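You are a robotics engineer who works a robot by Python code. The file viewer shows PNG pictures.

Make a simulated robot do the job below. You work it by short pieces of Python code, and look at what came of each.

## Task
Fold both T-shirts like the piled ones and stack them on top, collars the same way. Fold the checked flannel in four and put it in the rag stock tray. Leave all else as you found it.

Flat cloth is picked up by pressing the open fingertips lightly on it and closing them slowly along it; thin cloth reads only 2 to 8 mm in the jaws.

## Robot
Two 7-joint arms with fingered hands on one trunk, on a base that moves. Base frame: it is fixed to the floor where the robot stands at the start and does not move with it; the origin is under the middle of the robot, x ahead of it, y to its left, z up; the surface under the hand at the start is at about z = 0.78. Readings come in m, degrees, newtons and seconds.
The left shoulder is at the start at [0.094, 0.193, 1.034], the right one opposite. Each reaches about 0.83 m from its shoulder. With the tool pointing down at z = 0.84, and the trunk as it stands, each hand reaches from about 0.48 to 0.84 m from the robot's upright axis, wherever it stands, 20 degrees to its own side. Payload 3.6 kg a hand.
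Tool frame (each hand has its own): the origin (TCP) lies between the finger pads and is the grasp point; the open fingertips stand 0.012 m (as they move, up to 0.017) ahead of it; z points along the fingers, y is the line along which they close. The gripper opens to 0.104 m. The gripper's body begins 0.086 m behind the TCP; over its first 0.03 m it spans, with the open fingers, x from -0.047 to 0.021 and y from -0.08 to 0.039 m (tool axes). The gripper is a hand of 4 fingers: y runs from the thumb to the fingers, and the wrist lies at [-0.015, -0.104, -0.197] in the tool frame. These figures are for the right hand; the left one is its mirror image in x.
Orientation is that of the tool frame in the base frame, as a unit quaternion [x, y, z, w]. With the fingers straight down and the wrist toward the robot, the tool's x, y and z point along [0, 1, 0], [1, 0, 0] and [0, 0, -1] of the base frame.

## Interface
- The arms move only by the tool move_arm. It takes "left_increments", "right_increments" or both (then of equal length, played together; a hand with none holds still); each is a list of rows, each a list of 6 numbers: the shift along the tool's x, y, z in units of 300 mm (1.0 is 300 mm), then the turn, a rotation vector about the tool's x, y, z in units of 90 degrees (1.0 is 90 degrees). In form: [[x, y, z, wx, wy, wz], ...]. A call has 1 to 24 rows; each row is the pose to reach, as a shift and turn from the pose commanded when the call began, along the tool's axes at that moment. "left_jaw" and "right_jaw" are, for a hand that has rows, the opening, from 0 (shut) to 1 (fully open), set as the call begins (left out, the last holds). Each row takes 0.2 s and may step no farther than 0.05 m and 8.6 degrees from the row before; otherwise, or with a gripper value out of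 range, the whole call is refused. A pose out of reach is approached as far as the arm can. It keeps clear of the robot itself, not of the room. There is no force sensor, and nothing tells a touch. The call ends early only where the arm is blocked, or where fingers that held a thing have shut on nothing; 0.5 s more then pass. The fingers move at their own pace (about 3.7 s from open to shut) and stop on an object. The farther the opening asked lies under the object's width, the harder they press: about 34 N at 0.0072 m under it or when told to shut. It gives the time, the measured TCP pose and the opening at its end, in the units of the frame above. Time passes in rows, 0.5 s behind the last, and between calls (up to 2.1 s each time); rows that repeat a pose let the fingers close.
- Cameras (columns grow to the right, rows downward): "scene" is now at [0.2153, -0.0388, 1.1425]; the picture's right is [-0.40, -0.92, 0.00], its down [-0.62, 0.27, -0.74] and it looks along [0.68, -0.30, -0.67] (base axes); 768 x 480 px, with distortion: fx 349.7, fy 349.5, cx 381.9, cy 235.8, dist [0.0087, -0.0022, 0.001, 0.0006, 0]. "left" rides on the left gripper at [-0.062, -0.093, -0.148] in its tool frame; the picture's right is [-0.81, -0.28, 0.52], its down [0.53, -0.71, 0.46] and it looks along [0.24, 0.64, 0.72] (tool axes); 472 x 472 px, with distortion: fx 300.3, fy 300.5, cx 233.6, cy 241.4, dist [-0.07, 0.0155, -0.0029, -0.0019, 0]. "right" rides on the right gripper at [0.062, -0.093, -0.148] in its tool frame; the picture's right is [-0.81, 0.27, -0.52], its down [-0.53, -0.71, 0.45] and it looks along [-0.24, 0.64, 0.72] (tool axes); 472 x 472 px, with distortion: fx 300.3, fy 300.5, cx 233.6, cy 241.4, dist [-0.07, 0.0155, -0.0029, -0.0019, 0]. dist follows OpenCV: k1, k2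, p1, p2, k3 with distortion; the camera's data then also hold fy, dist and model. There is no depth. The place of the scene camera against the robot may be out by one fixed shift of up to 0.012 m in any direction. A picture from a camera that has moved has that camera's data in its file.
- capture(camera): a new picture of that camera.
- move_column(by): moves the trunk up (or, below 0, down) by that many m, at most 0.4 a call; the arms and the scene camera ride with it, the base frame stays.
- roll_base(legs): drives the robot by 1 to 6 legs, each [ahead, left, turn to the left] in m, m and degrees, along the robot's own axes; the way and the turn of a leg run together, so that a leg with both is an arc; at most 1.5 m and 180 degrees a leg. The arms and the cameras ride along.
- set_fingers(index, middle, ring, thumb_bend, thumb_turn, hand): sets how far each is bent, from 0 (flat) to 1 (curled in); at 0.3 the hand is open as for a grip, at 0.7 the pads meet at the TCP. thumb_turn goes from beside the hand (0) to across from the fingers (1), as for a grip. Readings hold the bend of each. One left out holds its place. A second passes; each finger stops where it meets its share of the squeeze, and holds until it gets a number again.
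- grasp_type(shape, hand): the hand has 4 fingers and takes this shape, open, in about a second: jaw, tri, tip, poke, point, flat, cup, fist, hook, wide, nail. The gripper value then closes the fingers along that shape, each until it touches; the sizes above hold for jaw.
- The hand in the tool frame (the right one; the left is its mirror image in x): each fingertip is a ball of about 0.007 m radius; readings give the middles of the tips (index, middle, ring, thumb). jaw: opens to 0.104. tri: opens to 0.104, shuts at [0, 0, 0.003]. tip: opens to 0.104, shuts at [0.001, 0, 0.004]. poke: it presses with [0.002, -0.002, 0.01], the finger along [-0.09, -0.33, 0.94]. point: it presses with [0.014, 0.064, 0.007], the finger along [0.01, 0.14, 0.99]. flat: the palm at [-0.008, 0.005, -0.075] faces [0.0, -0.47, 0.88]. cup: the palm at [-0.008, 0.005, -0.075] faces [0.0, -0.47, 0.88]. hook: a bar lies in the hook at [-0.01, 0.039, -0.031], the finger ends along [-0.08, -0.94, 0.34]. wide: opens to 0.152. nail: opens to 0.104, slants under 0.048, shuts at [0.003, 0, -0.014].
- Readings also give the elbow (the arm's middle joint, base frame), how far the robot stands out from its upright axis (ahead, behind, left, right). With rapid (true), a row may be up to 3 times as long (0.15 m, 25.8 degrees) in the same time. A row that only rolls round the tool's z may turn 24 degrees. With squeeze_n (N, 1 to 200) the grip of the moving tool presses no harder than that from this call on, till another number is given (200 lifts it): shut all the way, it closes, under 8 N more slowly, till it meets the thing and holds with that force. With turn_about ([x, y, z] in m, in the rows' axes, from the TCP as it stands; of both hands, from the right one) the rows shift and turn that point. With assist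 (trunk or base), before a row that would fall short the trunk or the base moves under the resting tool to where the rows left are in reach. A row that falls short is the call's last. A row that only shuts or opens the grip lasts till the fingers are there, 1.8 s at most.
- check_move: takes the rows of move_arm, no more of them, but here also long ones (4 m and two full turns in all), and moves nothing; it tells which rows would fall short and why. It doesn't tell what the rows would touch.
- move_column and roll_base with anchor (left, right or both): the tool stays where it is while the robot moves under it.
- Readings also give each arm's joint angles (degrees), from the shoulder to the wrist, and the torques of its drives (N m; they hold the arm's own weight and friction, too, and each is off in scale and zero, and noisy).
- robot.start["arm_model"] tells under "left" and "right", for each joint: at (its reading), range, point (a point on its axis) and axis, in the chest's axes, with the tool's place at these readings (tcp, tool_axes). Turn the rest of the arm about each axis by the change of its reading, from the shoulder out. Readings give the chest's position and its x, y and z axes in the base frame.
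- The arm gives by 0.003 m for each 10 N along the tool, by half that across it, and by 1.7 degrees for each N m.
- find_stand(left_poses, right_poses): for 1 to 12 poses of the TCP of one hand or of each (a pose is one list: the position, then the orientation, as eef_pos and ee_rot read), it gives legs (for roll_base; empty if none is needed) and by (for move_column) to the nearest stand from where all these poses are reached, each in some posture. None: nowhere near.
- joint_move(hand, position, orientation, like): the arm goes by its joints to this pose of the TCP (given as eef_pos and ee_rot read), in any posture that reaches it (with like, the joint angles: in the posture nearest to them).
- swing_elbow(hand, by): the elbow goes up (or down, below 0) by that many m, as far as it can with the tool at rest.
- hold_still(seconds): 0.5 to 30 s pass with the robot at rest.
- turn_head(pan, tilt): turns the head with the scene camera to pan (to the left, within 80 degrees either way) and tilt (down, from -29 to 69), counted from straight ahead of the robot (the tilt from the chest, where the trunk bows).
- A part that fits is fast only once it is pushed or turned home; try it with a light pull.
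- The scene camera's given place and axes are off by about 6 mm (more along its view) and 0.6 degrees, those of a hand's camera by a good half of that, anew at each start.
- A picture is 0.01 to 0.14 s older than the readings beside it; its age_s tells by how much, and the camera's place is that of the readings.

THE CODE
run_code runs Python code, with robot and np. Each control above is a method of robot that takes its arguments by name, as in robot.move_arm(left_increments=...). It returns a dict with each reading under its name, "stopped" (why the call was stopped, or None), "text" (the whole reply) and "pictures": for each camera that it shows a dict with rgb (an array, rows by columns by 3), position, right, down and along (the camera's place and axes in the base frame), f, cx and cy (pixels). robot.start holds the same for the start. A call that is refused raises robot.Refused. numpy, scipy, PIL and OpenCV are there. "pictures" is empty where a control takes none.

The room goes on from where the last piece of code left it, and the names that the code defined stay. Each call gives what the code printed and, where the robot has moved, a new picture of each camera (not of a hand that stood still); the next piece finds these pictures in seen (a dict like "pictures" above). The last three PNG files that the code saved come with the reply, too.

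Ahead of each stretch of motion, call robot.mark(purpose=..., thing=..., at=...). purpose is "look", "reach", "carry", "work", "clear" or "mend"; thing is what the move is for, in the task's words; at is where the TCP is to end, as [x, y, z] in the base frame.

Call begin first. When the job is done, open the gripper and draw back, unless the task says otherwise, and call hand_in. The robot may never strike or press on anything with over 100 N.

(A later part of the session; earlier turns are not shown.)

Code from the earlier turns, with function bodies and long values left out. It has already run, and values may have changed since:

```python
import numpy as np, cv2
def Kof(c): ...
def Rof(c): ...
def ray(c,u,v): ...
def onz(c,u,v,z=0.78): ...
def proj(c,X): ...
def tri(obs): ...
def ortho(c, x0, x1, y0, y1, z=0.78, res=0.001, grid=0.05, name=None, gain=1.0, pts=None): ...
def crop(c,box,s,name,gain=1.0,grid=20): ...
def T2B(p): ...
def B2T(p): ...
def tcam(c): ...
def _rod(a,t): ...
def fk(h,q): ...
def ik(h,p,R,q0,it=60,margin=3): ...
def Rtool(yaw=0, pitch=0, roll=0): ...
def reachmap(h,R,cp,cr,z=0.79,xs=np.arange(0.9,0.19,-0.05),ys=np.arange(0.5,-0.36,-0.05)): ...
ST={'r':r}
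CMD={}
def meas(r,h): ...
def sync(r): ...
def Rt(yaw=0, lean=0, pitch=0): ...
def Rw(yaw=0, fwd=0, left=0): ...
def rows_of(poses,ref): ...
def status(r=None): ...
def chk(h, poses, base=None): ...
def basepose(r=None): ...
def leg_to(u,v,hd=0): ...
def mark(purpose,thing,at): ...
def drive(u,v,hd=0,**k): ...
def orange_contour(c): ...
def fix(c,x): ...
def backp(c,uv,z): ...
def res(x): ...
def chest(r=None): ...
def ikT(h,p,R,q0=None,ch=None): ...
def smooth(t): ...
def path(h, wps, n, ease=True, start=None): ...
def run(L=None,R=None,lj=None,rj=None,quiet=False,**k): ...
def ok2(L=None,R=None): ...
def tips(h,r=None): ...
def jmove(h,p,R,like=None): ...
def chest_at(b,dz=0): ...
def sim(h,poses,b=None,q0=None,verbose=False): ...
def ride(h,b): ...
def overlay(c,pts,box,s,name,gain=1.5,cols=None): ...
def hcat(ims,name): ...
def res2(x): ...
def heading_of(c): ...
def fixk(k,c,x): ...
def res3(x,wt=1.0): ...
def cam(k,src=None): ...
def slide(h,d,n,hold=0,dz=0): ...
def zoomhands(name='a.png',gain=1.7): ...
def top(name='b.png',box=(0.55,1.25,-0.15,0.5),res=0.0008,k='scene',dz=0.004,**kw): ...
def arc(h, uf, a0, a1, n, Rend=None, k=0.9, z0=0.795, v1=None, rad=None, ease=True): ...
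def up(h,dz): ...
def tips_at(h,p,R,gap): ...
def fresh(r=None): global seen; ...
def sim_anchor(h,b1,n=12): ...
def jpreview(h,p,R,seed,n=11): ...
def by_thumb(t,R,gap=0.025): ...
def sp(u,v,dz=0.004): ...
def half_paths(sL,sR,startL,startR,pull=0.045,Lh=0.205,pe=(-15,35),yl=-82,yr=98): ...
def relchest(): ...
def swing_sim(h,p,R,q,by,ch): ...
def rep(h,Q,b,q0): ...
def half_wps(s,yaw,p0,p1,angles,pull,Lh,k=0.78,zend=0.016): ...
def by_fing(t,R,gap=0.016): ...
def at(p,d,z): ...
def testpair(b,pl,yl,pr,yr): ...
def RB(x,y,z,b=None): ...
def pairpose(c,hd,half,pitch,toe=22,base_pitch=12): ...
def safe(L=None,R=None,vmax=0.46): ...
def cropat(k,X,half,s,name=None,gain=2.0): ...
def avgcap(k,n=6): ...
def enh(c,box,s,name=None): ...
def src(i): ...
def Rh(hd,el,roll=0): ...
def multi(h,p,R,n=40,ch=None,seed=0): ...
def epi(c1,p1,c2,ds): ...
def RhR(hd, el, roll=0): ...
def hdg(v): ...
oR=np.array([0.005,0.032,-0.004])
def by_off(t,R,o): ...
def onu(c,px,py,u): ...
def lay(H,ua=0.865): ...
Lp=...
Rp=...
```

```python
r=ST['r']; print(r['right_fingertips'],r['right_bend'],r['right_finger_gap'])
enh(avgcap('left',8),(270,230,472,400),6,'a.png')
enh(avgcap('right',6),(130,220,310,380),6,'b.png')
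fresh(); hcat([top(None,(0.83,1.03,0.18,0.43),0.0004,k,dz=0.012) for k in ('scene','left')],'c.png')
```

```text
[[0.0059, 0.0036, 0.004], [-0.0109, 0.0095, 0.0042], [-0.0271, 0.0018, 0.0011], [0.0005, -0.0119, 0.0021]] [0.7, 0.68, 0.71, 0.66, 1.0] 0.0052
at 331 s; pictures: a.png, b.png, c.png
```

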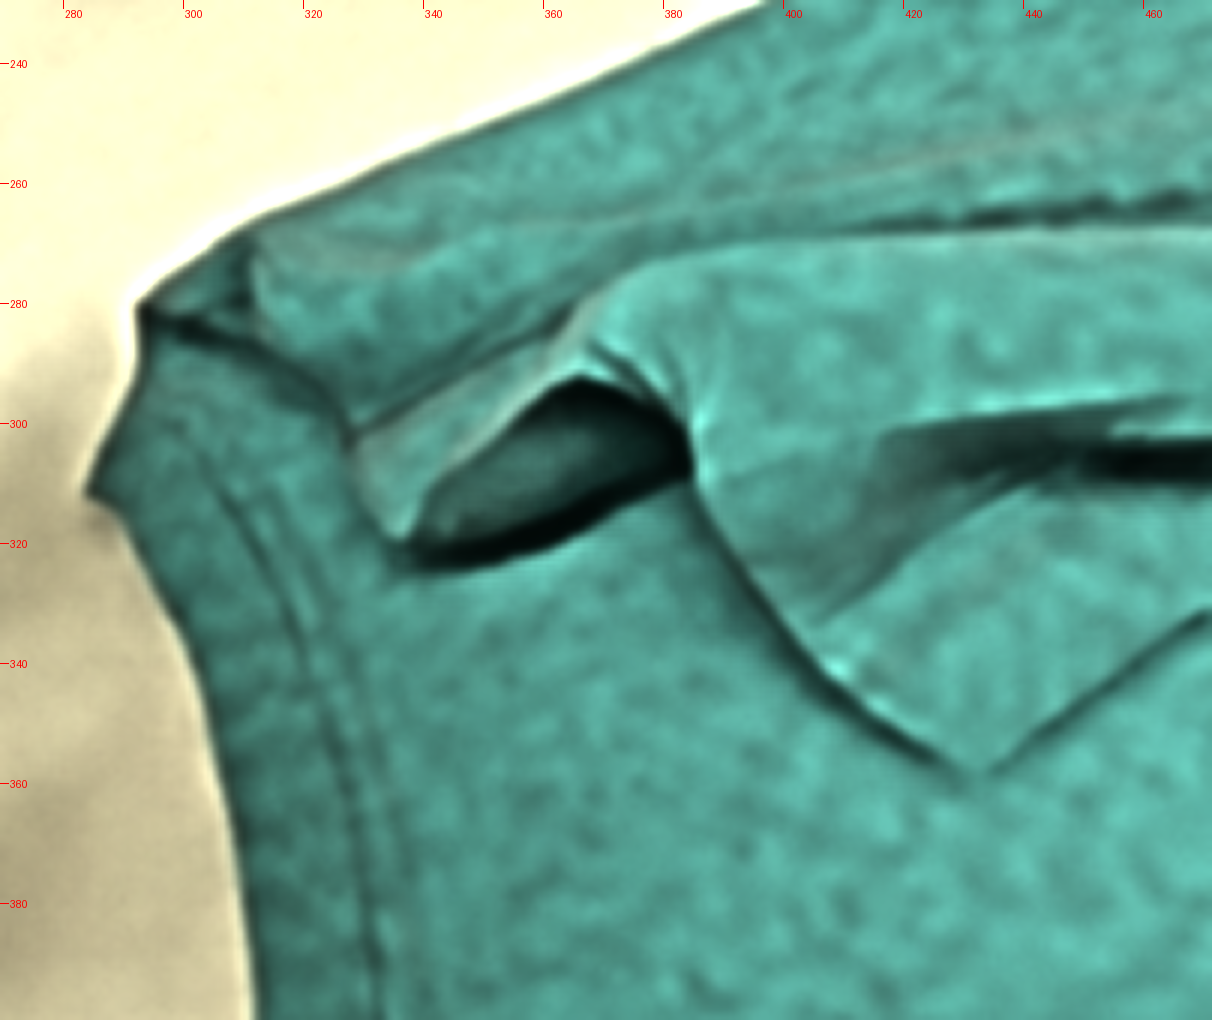

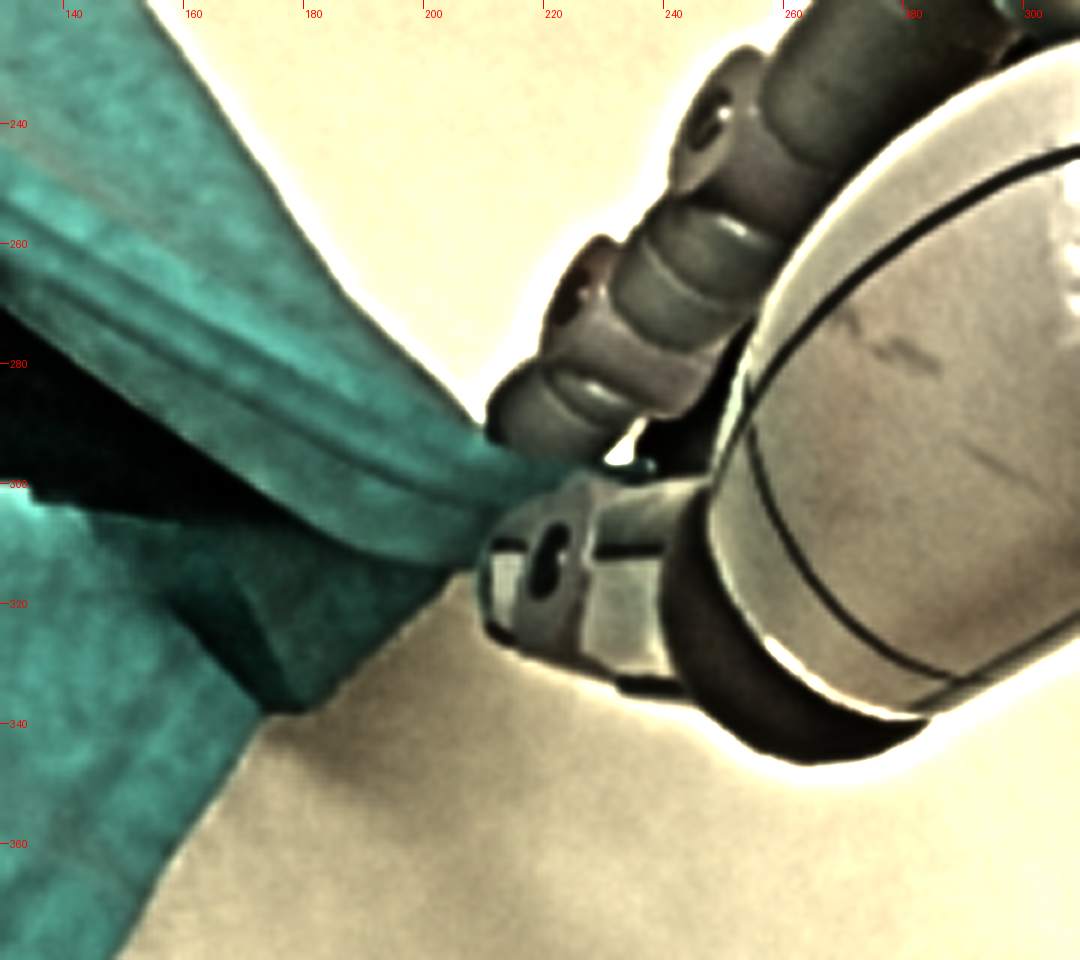

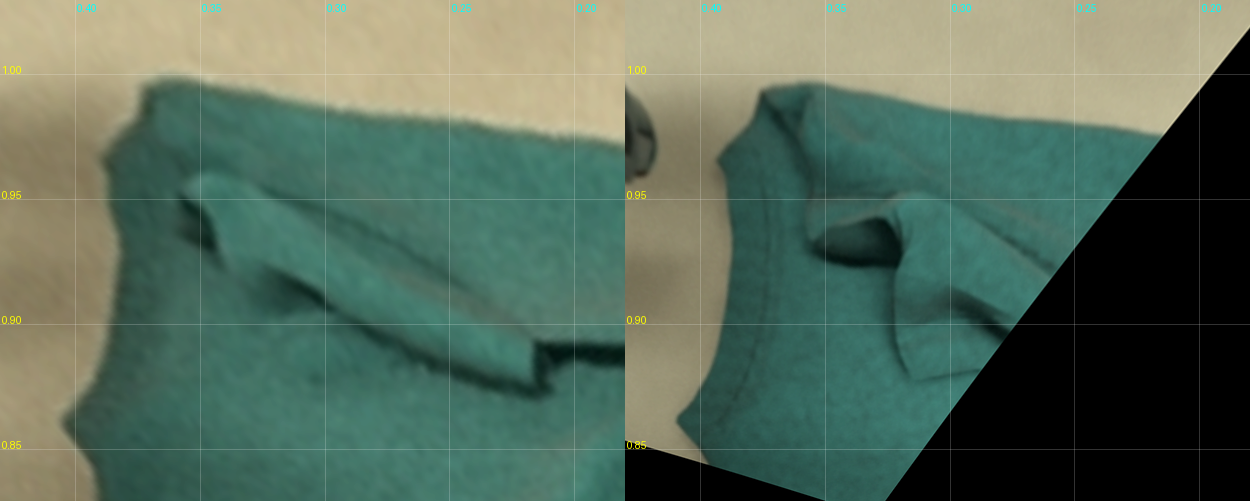

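```python
mark('mend','teal T-shirt, draw the wrinkles out',[1.048,-0.04,0.822])
run(R=[CMD['right']]*2,rj=0,quiet=True); print(ST['r']['right_bend'],ST['r']['right_finger_gap'])
Rp=path('right',[([0.93,-0.045,0.872],Rt(10,0,12)),([1.0,-0.038,0.852],Rt(8,0,14)),([1.048,-0.036,0.822],Rt(8,0,14))],14)
rep('right',Rp,None,None)
if safe(R=Rp): run(R=Rp)
fresh(); top('a.png',box=(0.58,1.15,-0.12,0.47),res=0.0006,dz=0.008)
```

```text
[0.7, 0.71, 0.72, 0.7, 1.0] 0.0
r err 0.000 elbow maxv [ 0.66 -0.23  1.01] minz [ 0.62 -0.34  0.96] q4 41..104 q6 -84..-45 q2 -2..18 end [ 91.  -3. -56.  42.  15. -46.  42.]
t 335.4 stopped None base [ 0.3017 -0.0734] 0.3 chest z 1.1591
left [0.9202 0.3906 0.8799] err [ 0.0002  0.0006 -0.0001] ang 0.3 gap 0.022 elbow [0.48 0.38 1.01] q [56.4, 57.0, -13.5, 80.9, 58.2, -48.6, -0.5]
right [ 1.0482 -0.0358  0.8218] err [ 0.0002  0.0002 -0.0002] ang 0.3 gap 0.0 elbow [ 0.66 -0.23  1.02] q [91.6, -2.6, -58.7, 41.7, 16.1, -45.8, 42.7]
at 336 s; pictures: scene, right, a.png
```

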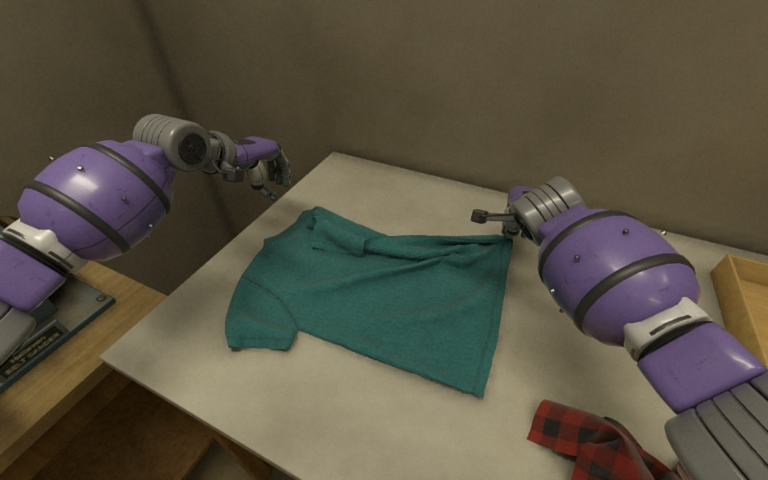

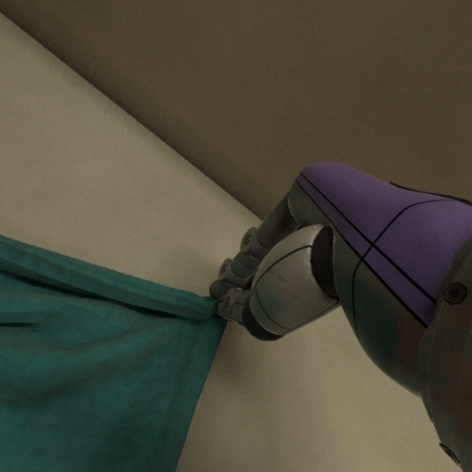

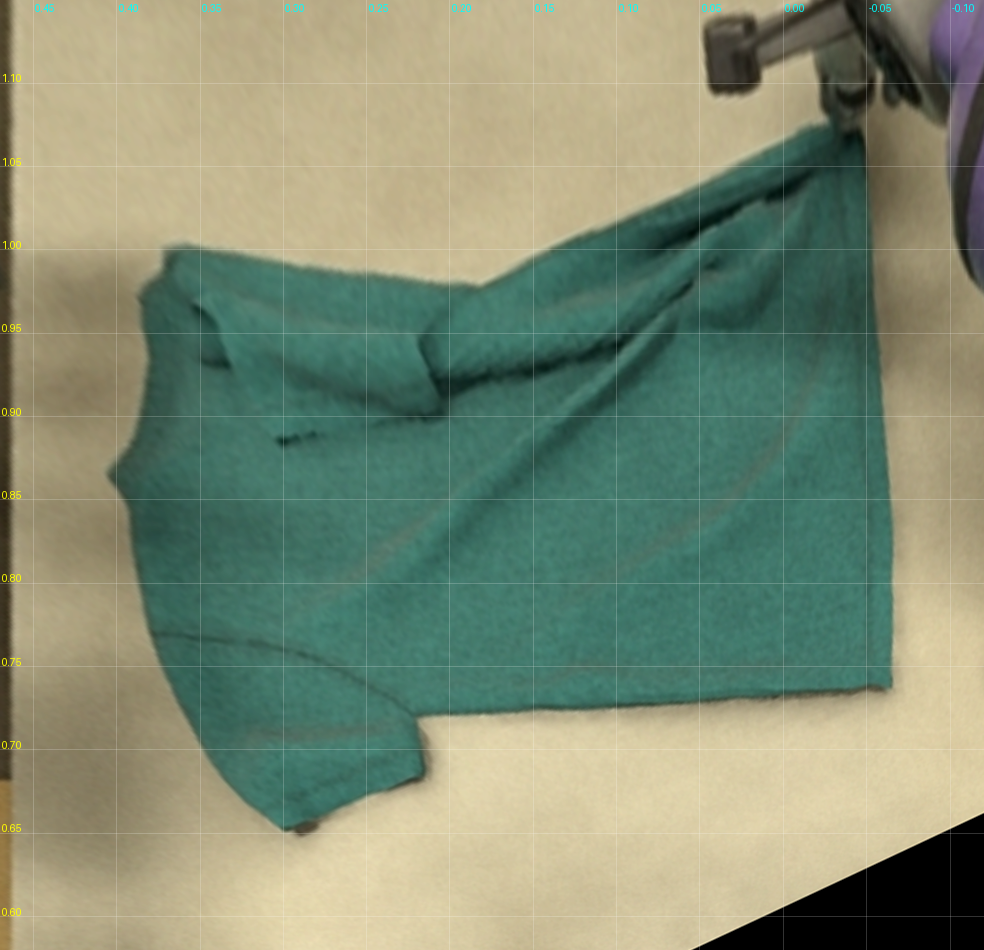

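```python
enh(avgcap('left',8),(270,230,472,400),6,'a.png')
enh(avgcap('scene',8),(285,200,385,275),10,'b.png')
fresh(); hcat([top(None,(0.83,1.03,0.18,0.43),0.0004,k,dz=0.007) for k in ('scene','left')],'c.png')
```

```text
at 336 s; pictures: a.png, b.png, c.png
```

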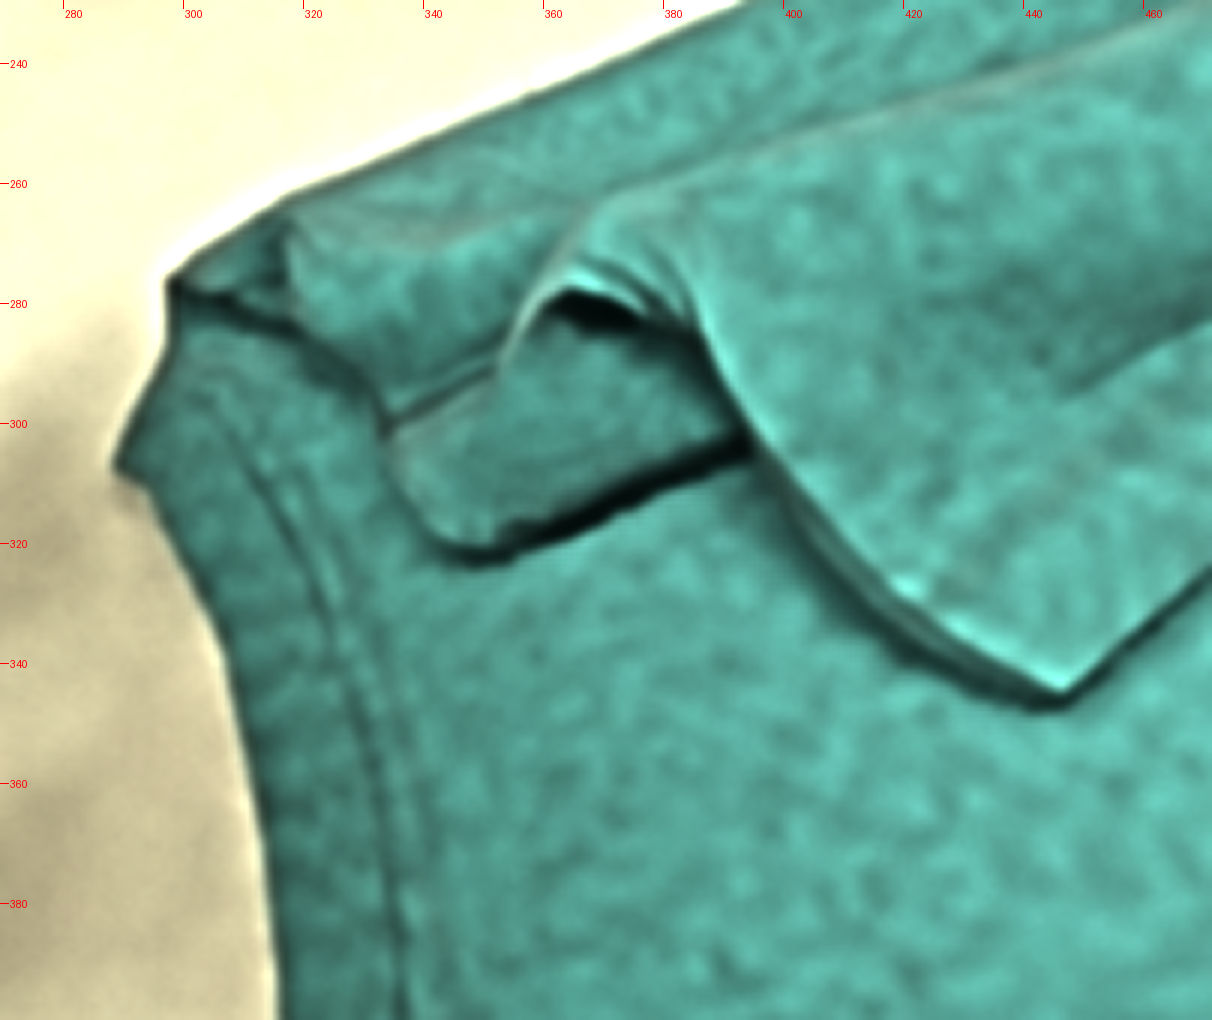

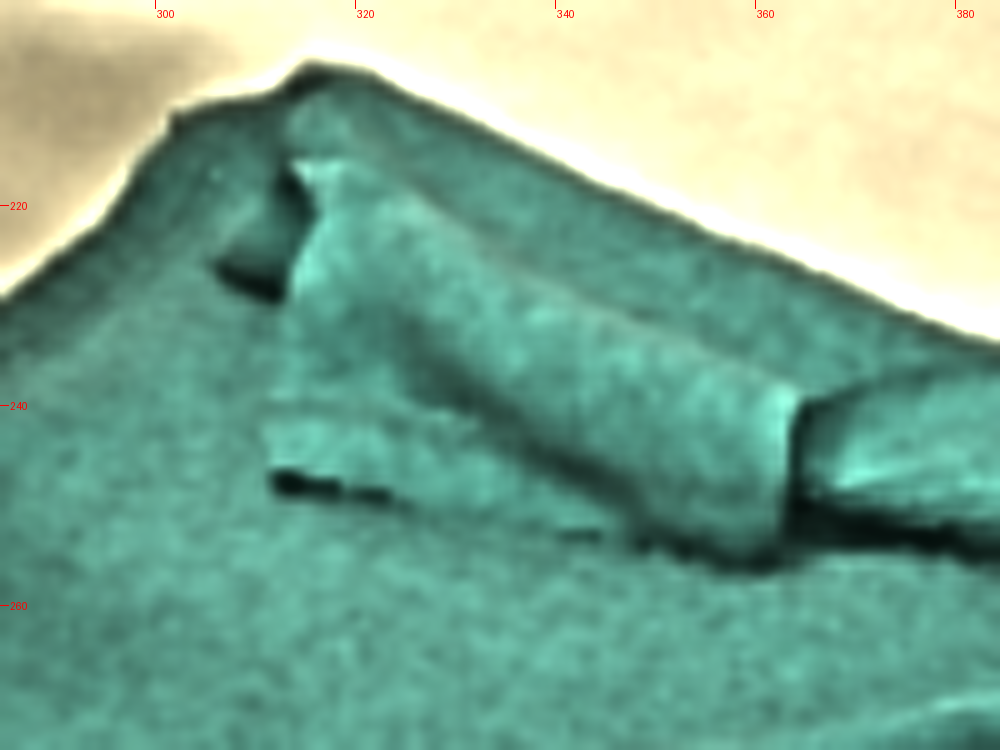

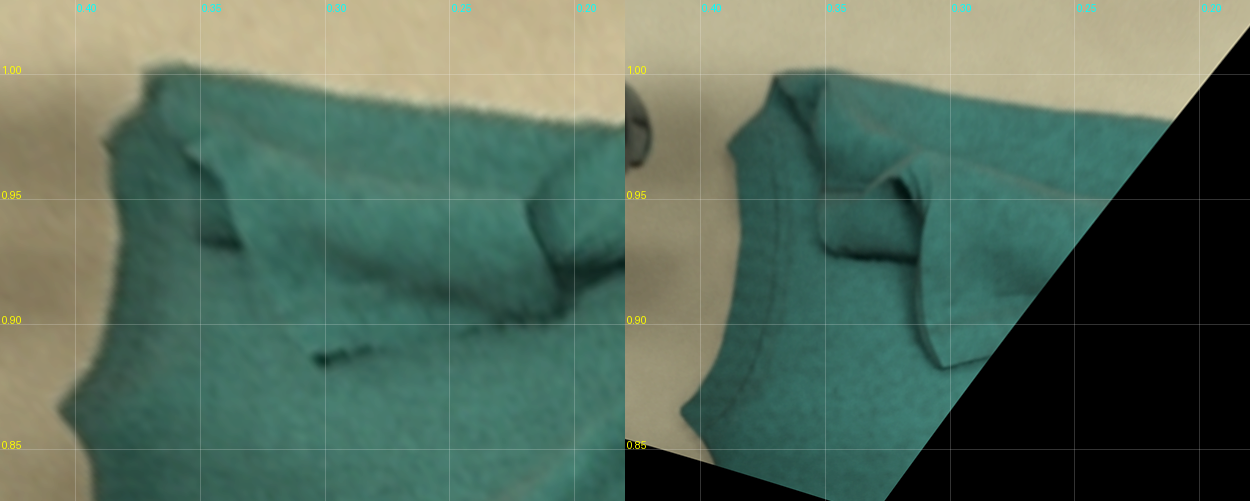

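```python
b3=(0.40,-0.072,0)
qL=sim_anchor('left',b3); qR=sim_anchor('right',b3)
RcL=Rt(-15,0,0); pc=by_thumb([0.876,0.297,0.7915],RcL,0.025); print(pc[0], tips_at('left',*pc,0.025).round(3))
Q=path('left',[(pc[0]+[0,0,0.03],RcL),pc],10); q=rep('left',Q,b3,qL)
Q=path('left',[([0.91,0.30,0.86],Rt(-15,0,10)),([1.0,0.305,0.895],Rt(-15,0,20)),([1.10,0.31,0.86],Rt(-20,0,25)),([1.135,0.305,0.825],Rt(-20,0,25))],20,start=pc); q=rep('left',Q,b3,q)
```

```text
left anchor err 0.0 elbow max v [0.48 0.41 1.04] min z 1.0 [ 17.  70.  11. 102.  62. -40.  11.]
right anchor err 0.0002 elbow max v [ 0.66 -0.23  1.02] min z 0.96 [ 80.  10. -61.  80.   8. -66.  53.]
[0.8948 0.292  0.7945] [[0.912 0.281 0.79 ]
 [0.917 0.298 0.79 ]
 [0.921 0.313 0.794]
 [0.876 0.297 0.792]]
l err 0.000 elbow maxv [0.49 0.41 1.05] minz [0.52 0.4  1.01] q4 102..109 q6 -53..-41 q2 64..71 end [ 36.  64. -15. 103.  61. -52.   3.]
l err 0.000 elbow maxv [0.5  0.41 1.04] minz [0.63 0.34 0.99] q4 29..107 q6 -50..-42 q2 31..70 end [ 84.  31. -18.  29.  87. -43. -67.]
at 336 s; pictures: none, as the robot has not moved
```

```python
mark('mend','teal T-shirt, far cuff',pc[0])
r=drive(*b3,anchor='both')
Lp=path('left',[(pc[0]+[0,0.015,0.04],Rt(-12,0,3)),(pc[0]+[0,0,0.012],RcL),pc],12)
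if not r['stopped'] and safe(Lp): run(Lp,lj=0.25)
fresh(); enh(avgcap('left',4),(150,220,340,400),5,'a.png')
```

```text
t 338.3 stopped None base [ 0.4022 -0.0749] -0.3 chest z 1.1587
left [0.9191 0.39   0.8799] err [0. 0. 0.] ang 0.0 gap 0.022 elbow [0.48 0.41 1.04] q [14.4, 69.1, 14.2, 102.7, 61.3, -41.1, 10.7]
right [ 1.0472 -0.0369  0.8216] err [0. 0. 0.] ang 0.0 gap 0.0 elbow [ 0.72 -0.3   0.96] q [79.4, 10.2, -60.7, 80.7, 7.7, -66.3, 53.4]
t 340.9 stopped None base [ 0.4023 -0.0748] -0.3 chest z 1.1588
left [0.8957 0.2917 0.7965] err [ 0.0009 -0.0002  0.002 ] ang 0.4 gap 0.0275 elbow [0.52 0.4  1.01] q [33.5, 64.7, -12.5, 104.0, 61.0, -51.4, 4.2]
right [ 1.0473 -0.0368  0.8218] err [0.0002 0.0001 0.0002] ang 0.0 gap 0.0 elbow [ 0.72 -0.3   0.96] q [79.4, 10.2, -60.7, 80.7, 7.8, -66.3, 53.4]
at 341 s; pictures: scene, left, a.png
```

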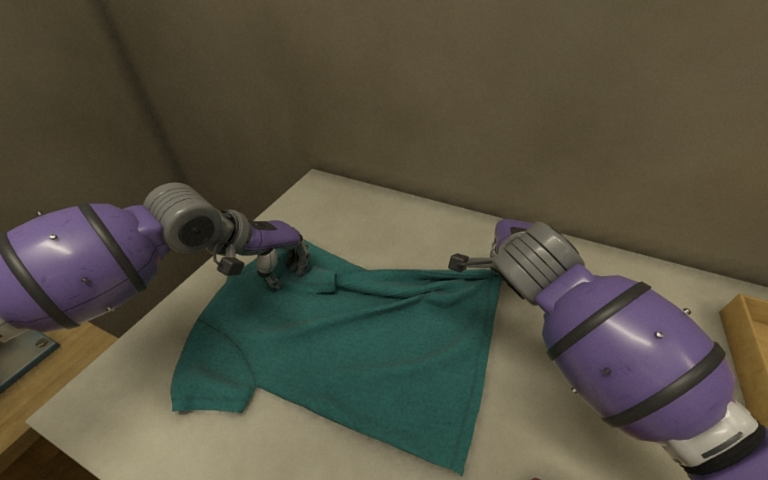

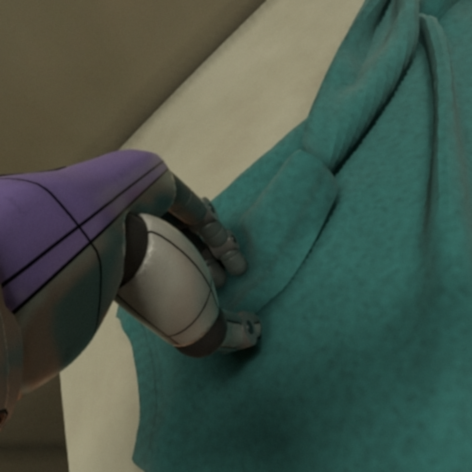

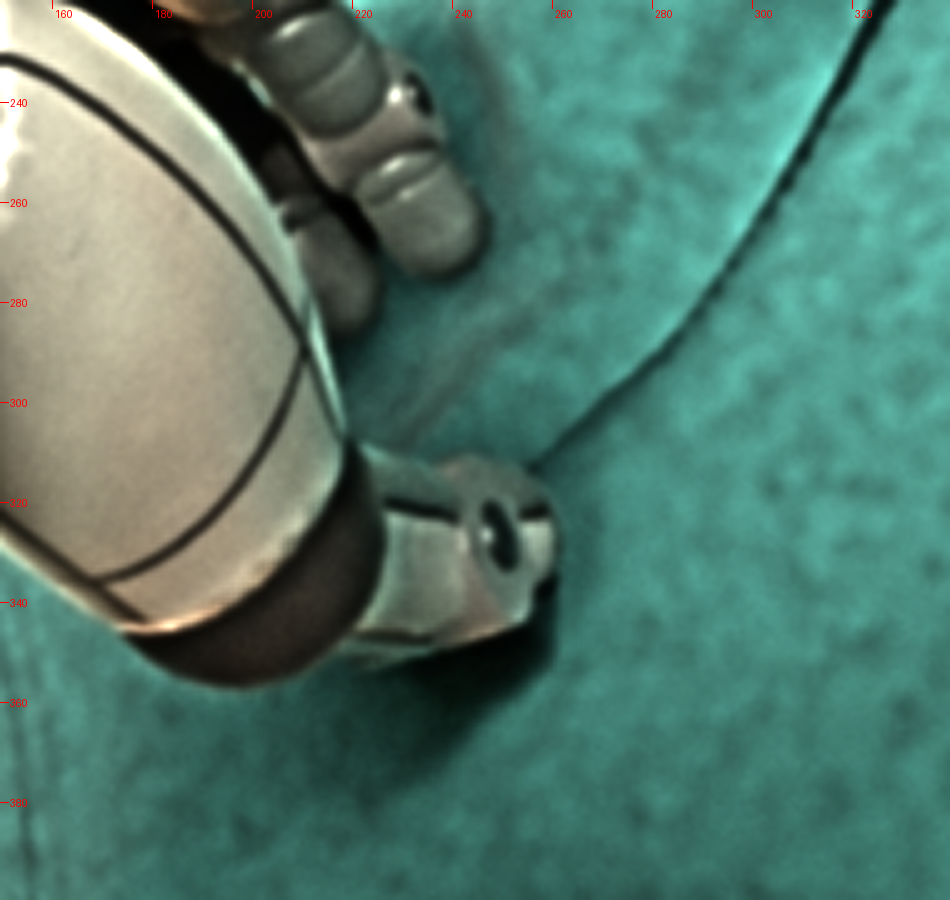

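```python
f0=CMD['left'][0]+CMD['left'][1]@np.array([0,0.0207,0.004])
Rc2=Rt(-15,0,6); w=by_fing(f0+[0,0,0.0007],Rc2,0.0275)
mark('mend','teal T-shirt, pinch the far cuff',w[0])
run([w]*2,quiet=True)
w2=by_fing(f0+[0,0,0.0007],Rc2,0.004)
run(path('left',[w2],4,ease=False)+[w2]*2,lj=0)
Lp=path('left',[([0.905,0.297,0.85],Rt(-15,0,14))],6)
mark('mend','teal T-shirt, lay the far side out again',Lp[-1][0])
if safe(Lp): run(Lp)
```

```text
t 343.9 stopped None base [ 0.4023 -0.0748] -0.3 chest z 1.1587
left [0.9065 0.2887 0.7961] err [ 0.0007 -0.0003  0.0019] ang 0.1 gap 0.0 elbow [0.51 0.4  1.01] q [30.3, 63.8, -10.5, 104.0, 59.9, -44.7, 3.4]
right [ 1.0473 -0.0369  0.8217] err [0.0001 0.     0.0001] ang 0.0 gap 0.0 elbow [ 0.72 -0.3   0.96] q [79.4, 10.2, -60.7, 80.7, 7.8, -66.3, 53.4]
t 345.6 stopped None base [ 0.4024 -0.0748] -0.3 chest z 1.1587
left [0.9051 0.2968 0.8507] err [ 0.0001 -0.0002  0.0007] ang 0.3 gap 0.0 elbow [0.48 0.41 1.04] q [17.0, 70.4, 3.0, 110.0, 64.6, -36.6, 5.2]
right [ 1.0475 -0.0369  0.8216] err [ 0.0003 -0.      0.    ] ang 0.0 gap 0.0 elbow [ 0.72 -0.3   0.96] q [79.4, 10.2, -60.7, 80.7, 7.8, -66.3, 53.4]
at 346 s; pictures: scene, left
```

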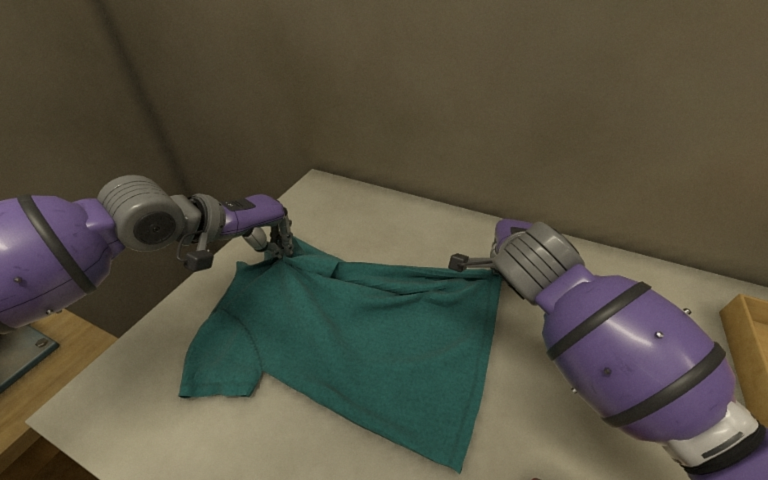

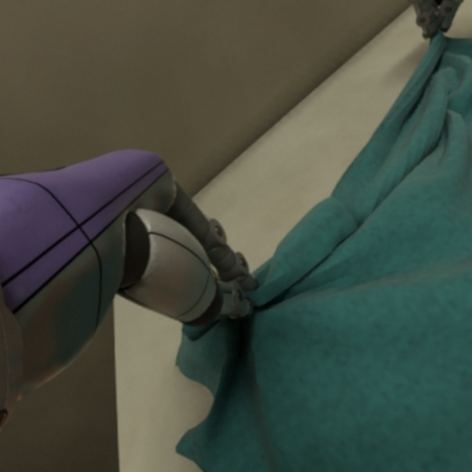

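```python
fresh(); enh(avgcap('left',8),(180,240,310,360),8,'a.png'); enh(avgcap('scene',8),(230,215,350,295),9,'b.png')
print(ST['r']['left_fingertips'])
for pit in (35,45):
    rep('left',path('left',[([0.925,0.297,0.85],Rt(-15,0,pit))],8),None,None)
```

```text
[[-0.0065, 0.0025, 0.0043], [0.0129, 0.0041, 0.0049], [0.027, -0.0006, -0.0001], [0.0019, -0.0065, 0.0032]]
l err 0.000 elbow maxv [0.48 0.41 1.04] minz [0.46 0.4  1.01] q4 106..110 q6 -34..-7 q2 64..69 end [  8.  66.   4. 106.  72.  -7. -10.]
l err 0.000 elbow maxv [0.47 0.42 1.05] minz [0.45 0.4  1.02] q4 103..110 q6 -33..16 q2 64..72 end [  8.  72.  -8. 103.  71.  17.  -5.]
at 348 s; pictures: a.png, b.png
```

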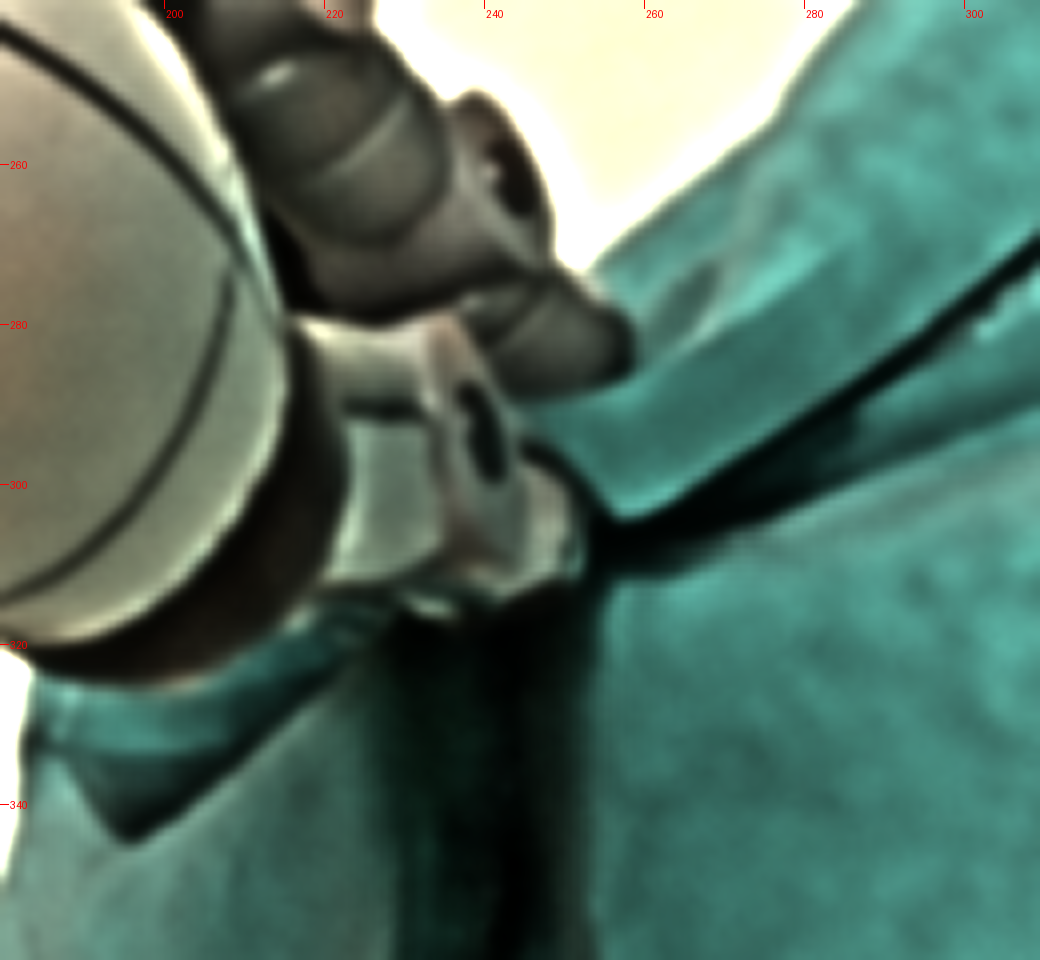

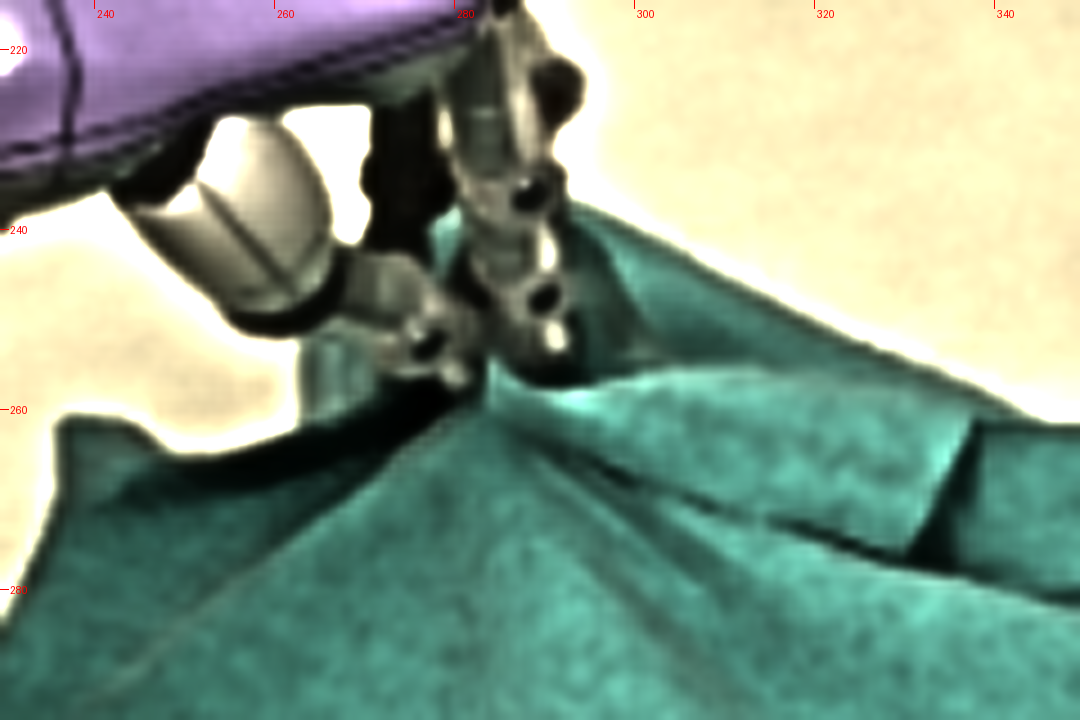

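```python
Lp=path('left',[([0.895,0.297,0.825],Rt(-15,0,14))],4)
mark('mend','teal T-shirt, let the caught back go',Lp[-1][0])
run(Lp,quiet=True)
Lp=[CMD['left']]+path('left',[([0.90,0.31,0.84],Rt(-15,0,12)),([0.92,0.335,0.865],Rt(-12,0,8))],7)
if safe(Lp): run(Lp,lj=0.3)
fresh(); top('a.png',box=(0.58,1.15,-0.12,0.47),res=0.0006,dz=0.008)
enh(avgcap('left',6),(200,170,440,420),5,'b.png')
```

```text
t 351.7 stopped None base [ 0.4024 -0.0748] -0.3 chest z 1.1587
left [0.9206 0.3348 0.8649] err [ 0.0006 -0.0002 -0.0001] ang 0.2 gap 0.0325 elbow [0.51 0.42 1.06] q [30.2, 72.9, -4.8, 102.3, 71.0, -44.6, 2.0]
right [ 1.0476 -0.0368  0.8215] err [ 0.0004  0.0001 -0.0001] ang 0.0 gap 0.0 elbow [ 0.72 -0.3   0.96] q [79.4, 10.2, -60.7, 80.7, 7.7, -66.3, 53.4]
at 352 s; pictures: scene, left, a.png, b.png
```

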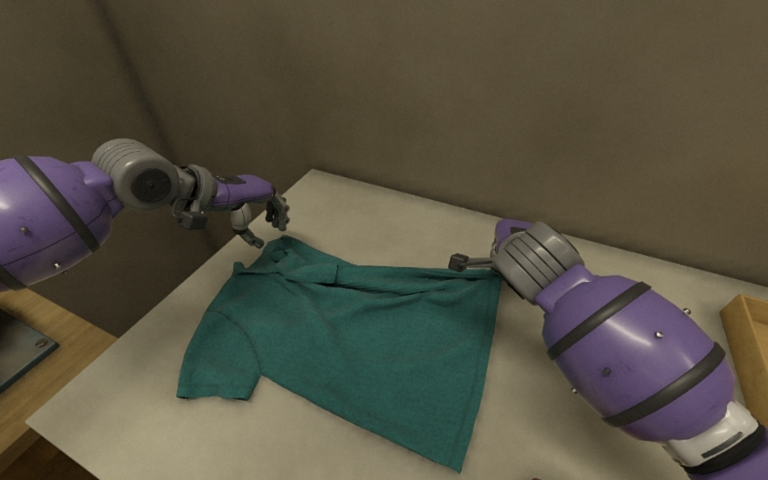

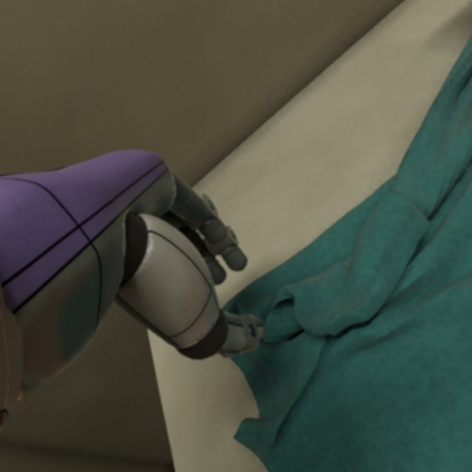

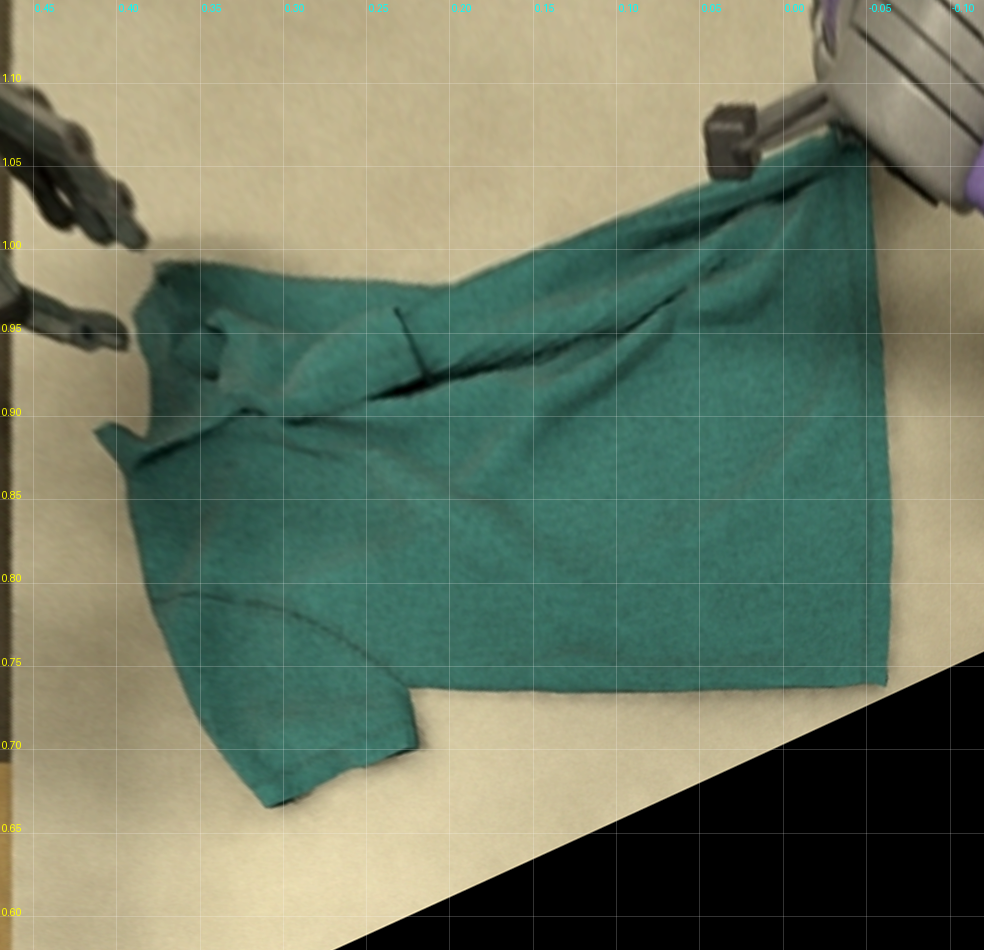

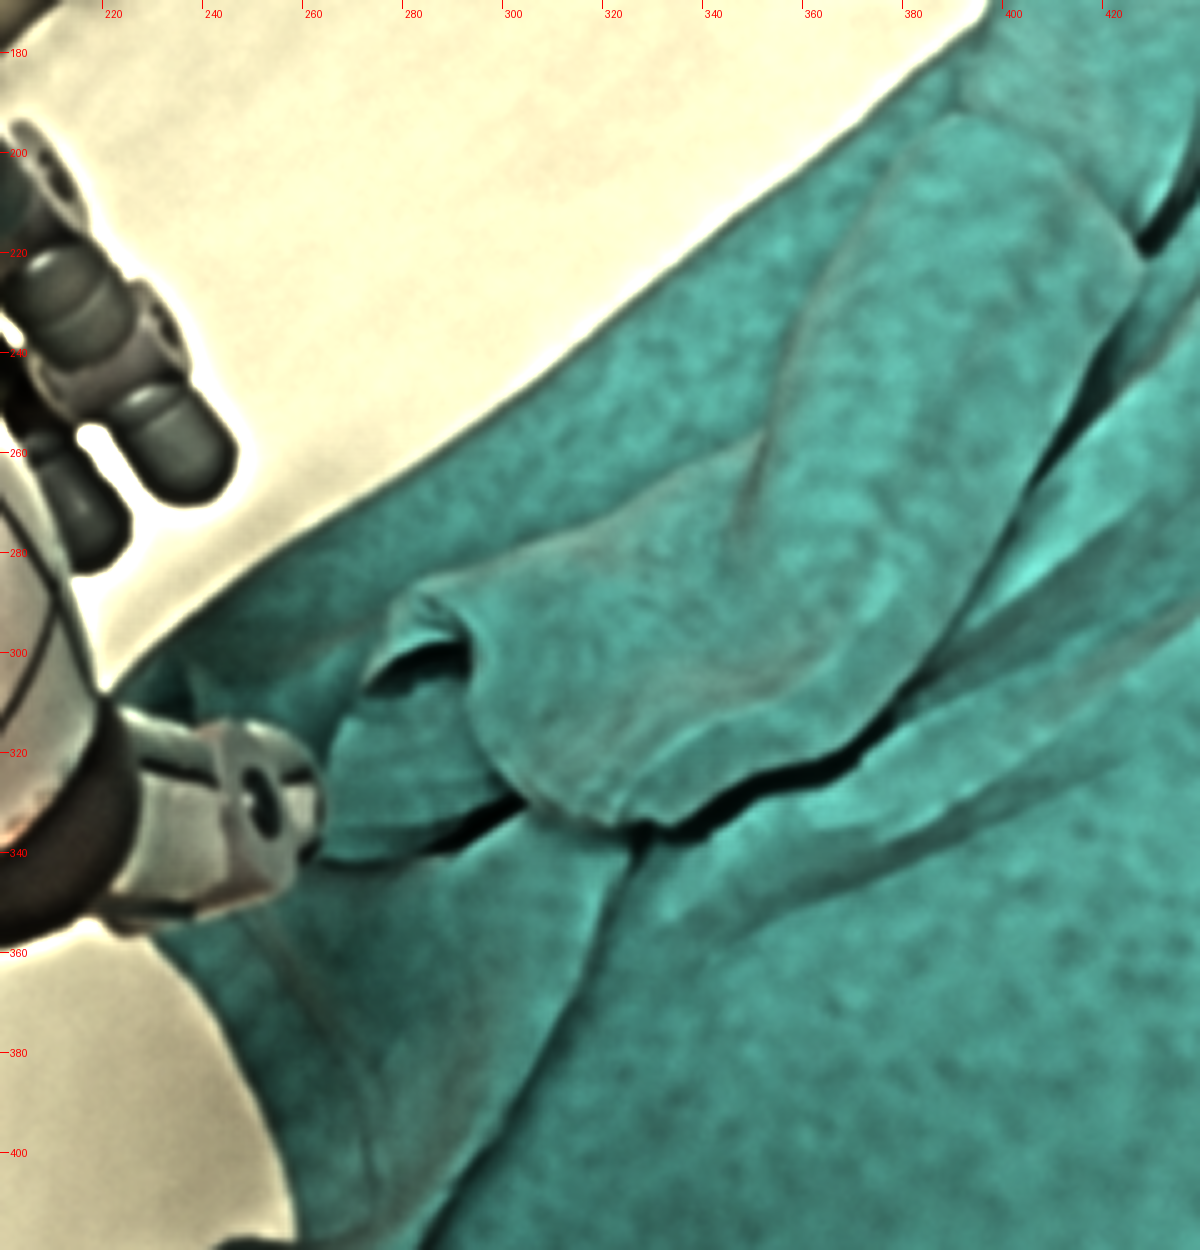

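```python
enh(avgcap('scene',10),(245,225,345,300),11,'a.png')
fresh(); cs,cl=cam('scene'),cam('left')
for px in ((286,290),(294,300),(295,315),(306,330),(322,334),(335,333),(368,318),(290,338),(328,338)):
    print(px,[ (z,onz(cl,*px,z)[:2].round(3).tolist(),proj(cs,onz(cl,*px,z))[0].round(1).tolist()) for z in (0.79,0.80,0.81)])
print(cl['position'])
```

```text
(286, 290) [(0.79, [0.957, 0.315], [297.6, 253.3]), (0.8, [0.949, 0.315], [294.7, 252.4]), (0.81, [0.942, 0.314], [291.6, 251.5])]
(294, 300) [(0.79, [0.944, 0.315], [293.8, 257.8]), (0.8, [0.937, 0.315], [290.9, 256.7]), (0.81, [0.93, 0.314], [287.8, 255.6])]
(295, 315) [(0.79, [0.933, 0.322], [287.2, 260.8]), (0.8, [0.926, 0.321], [284.5, 259.6]), (0.81, [0.92, 0.32], [281.7, 258.4])]
(306, 330) [(0.79, [0.917, 0.322], [282.0, 266.6]), (0.8, [0.911, 0.321], [279.4, 265.2]), (0.81, [0.905, 0.32], [276.7, 263.8])]
(322, 334) [(0.79, [0.906, 0.314], [281.9, 271.8]), (0.8, [0.901, 0.314], [279.3, 270.2]), (0.81, [0.896, 0.313], [276.6, 268.6])]
(335, 333) [(0.79, [0.901, 0.307], [283.5, 275.2]), (0.8, [0.896, 0.306], [280.8, 273.5]), (0.81, [0.891, 0.306], [278.0, 271.7])]
(368, 318) [(0.79, [0.894, 0.283], [292.3, 282.0]), (0.8, [0.889, 0.284], [289.2, 280.1]), (0.81, [0.885, 0.285], [286.1, 278.0])]
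(290, 338) [(0.79, [0.92, 0.335], [277.2, 263.2]), (0.8, [0.914, 0.334], [274.8, 262.0]), (0.81, [0.908, 0.332], [272.3, 260.7])]
(328, 338) [(0.79, [0.901, 0.313], [280.9, 274.0]), (0.8, [0.896, 0.312], [278.3, 272.4]), (0.81, [0.891, 0.311], [275.6, 270.6])]
[0.7985 0.3008 0.9936]
at 352 s; pictures: a.png
```

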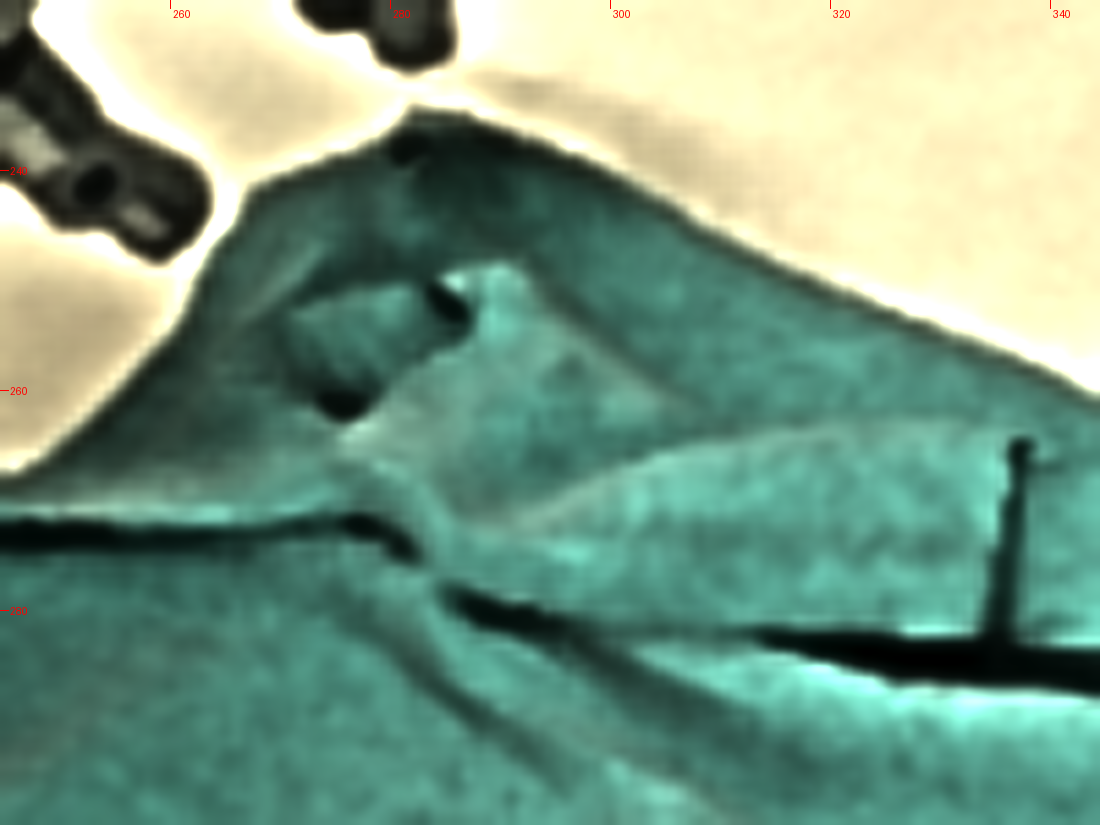

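```python
for yaw,pit in ((-80,25),(-70,25),(-60,28)):
    Rs=Rt(yaw,0,pit); w=by_fing([0.917,0.295,0.817],Rs,0.03)
    print(yaw,tips_at('left',*w,0.03).round(3).tolist())
    Q=path('left',[(w[0]+[0,0.01,0.02],Rs),w],12); q=rep('left',Q,None,None)
    Q=path('left',[([0.93,0.30,0.87],Rt(-60,0,20)),([1.02,0.305,0.885],Rt(-40,0,20)),([1.10,0.31,0.85],Rt(-30,0,22)),([1.125,0.31,0.82],Rt(-30,0,22))],20,start=w); q=rep('left',Q,None,q)
```

```text
-80 [[0.911, 0.294, 0.817], [0.928, 0.297, 0.817], [0.943, 0.301, 0.821], [0.91, 0.335, 0.799]]
l err 0.000 elbow maxv [0.51 0.42 1.06] minz [0.59 0.37 1.01] q4 24..100 q6 -104..-43 q2 44..73 end [  80.   45.  -23.   25.  104. -103. -111.]
l err 0.008 elbow maxv [0.58 0.38 1.  ] minz [0.61 0.36 1.  ] q4 11..72 q6 -101..-53 q2 30..57 end [ 94.  30. -19.  11.  92. -54. -84.]
-70 [[0.911, 0.293, 0.817], [0.927, 0.299, 0.817], [0.942, 0.306, 0.821], [0.903, 0.333, 0.799]]
l err 0.000 elbow maxv [0.51 0.42 1.06] minz [0.61 0.35 0.99] q4 48..101 q6 -91..-42 q2 50..73 end [ 61.  50. -14.  49. 112. -91. -96.]
l err 0.008 elbow maxv [0.58 0.38 1.  ] minz [0.6  0.36 0.99] q4 11..71 q6 -88..-53 q2 30..56 end [ 94.  30. -19.  11.  92. -54. -84.]
-60 [[0.912, 0.292, 0.817], [0.927, 0.3, 0.817], [0.939, 0.31, 0.821], [0.897, 0.329, 0.797]]
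l err 0.000 elbow maxv [0.5  0.42 1.06] minz [0.57 0.36 0.97] q4 61..101 q6 -79..-41 q2 52..73 end [ 47.  52.  -5.  61. 116. -79. -89.]
l err 0.008 elbow maxv [0.58 0.38 1.  ] minz [0.56 0.37 0.98] q4 11..71 q6 -78..-53 q2 30..56 end [ 94.  30. -19.  11.  91. -54. -84.]
at 352 s; pictures: none, as the robot has not moved
```

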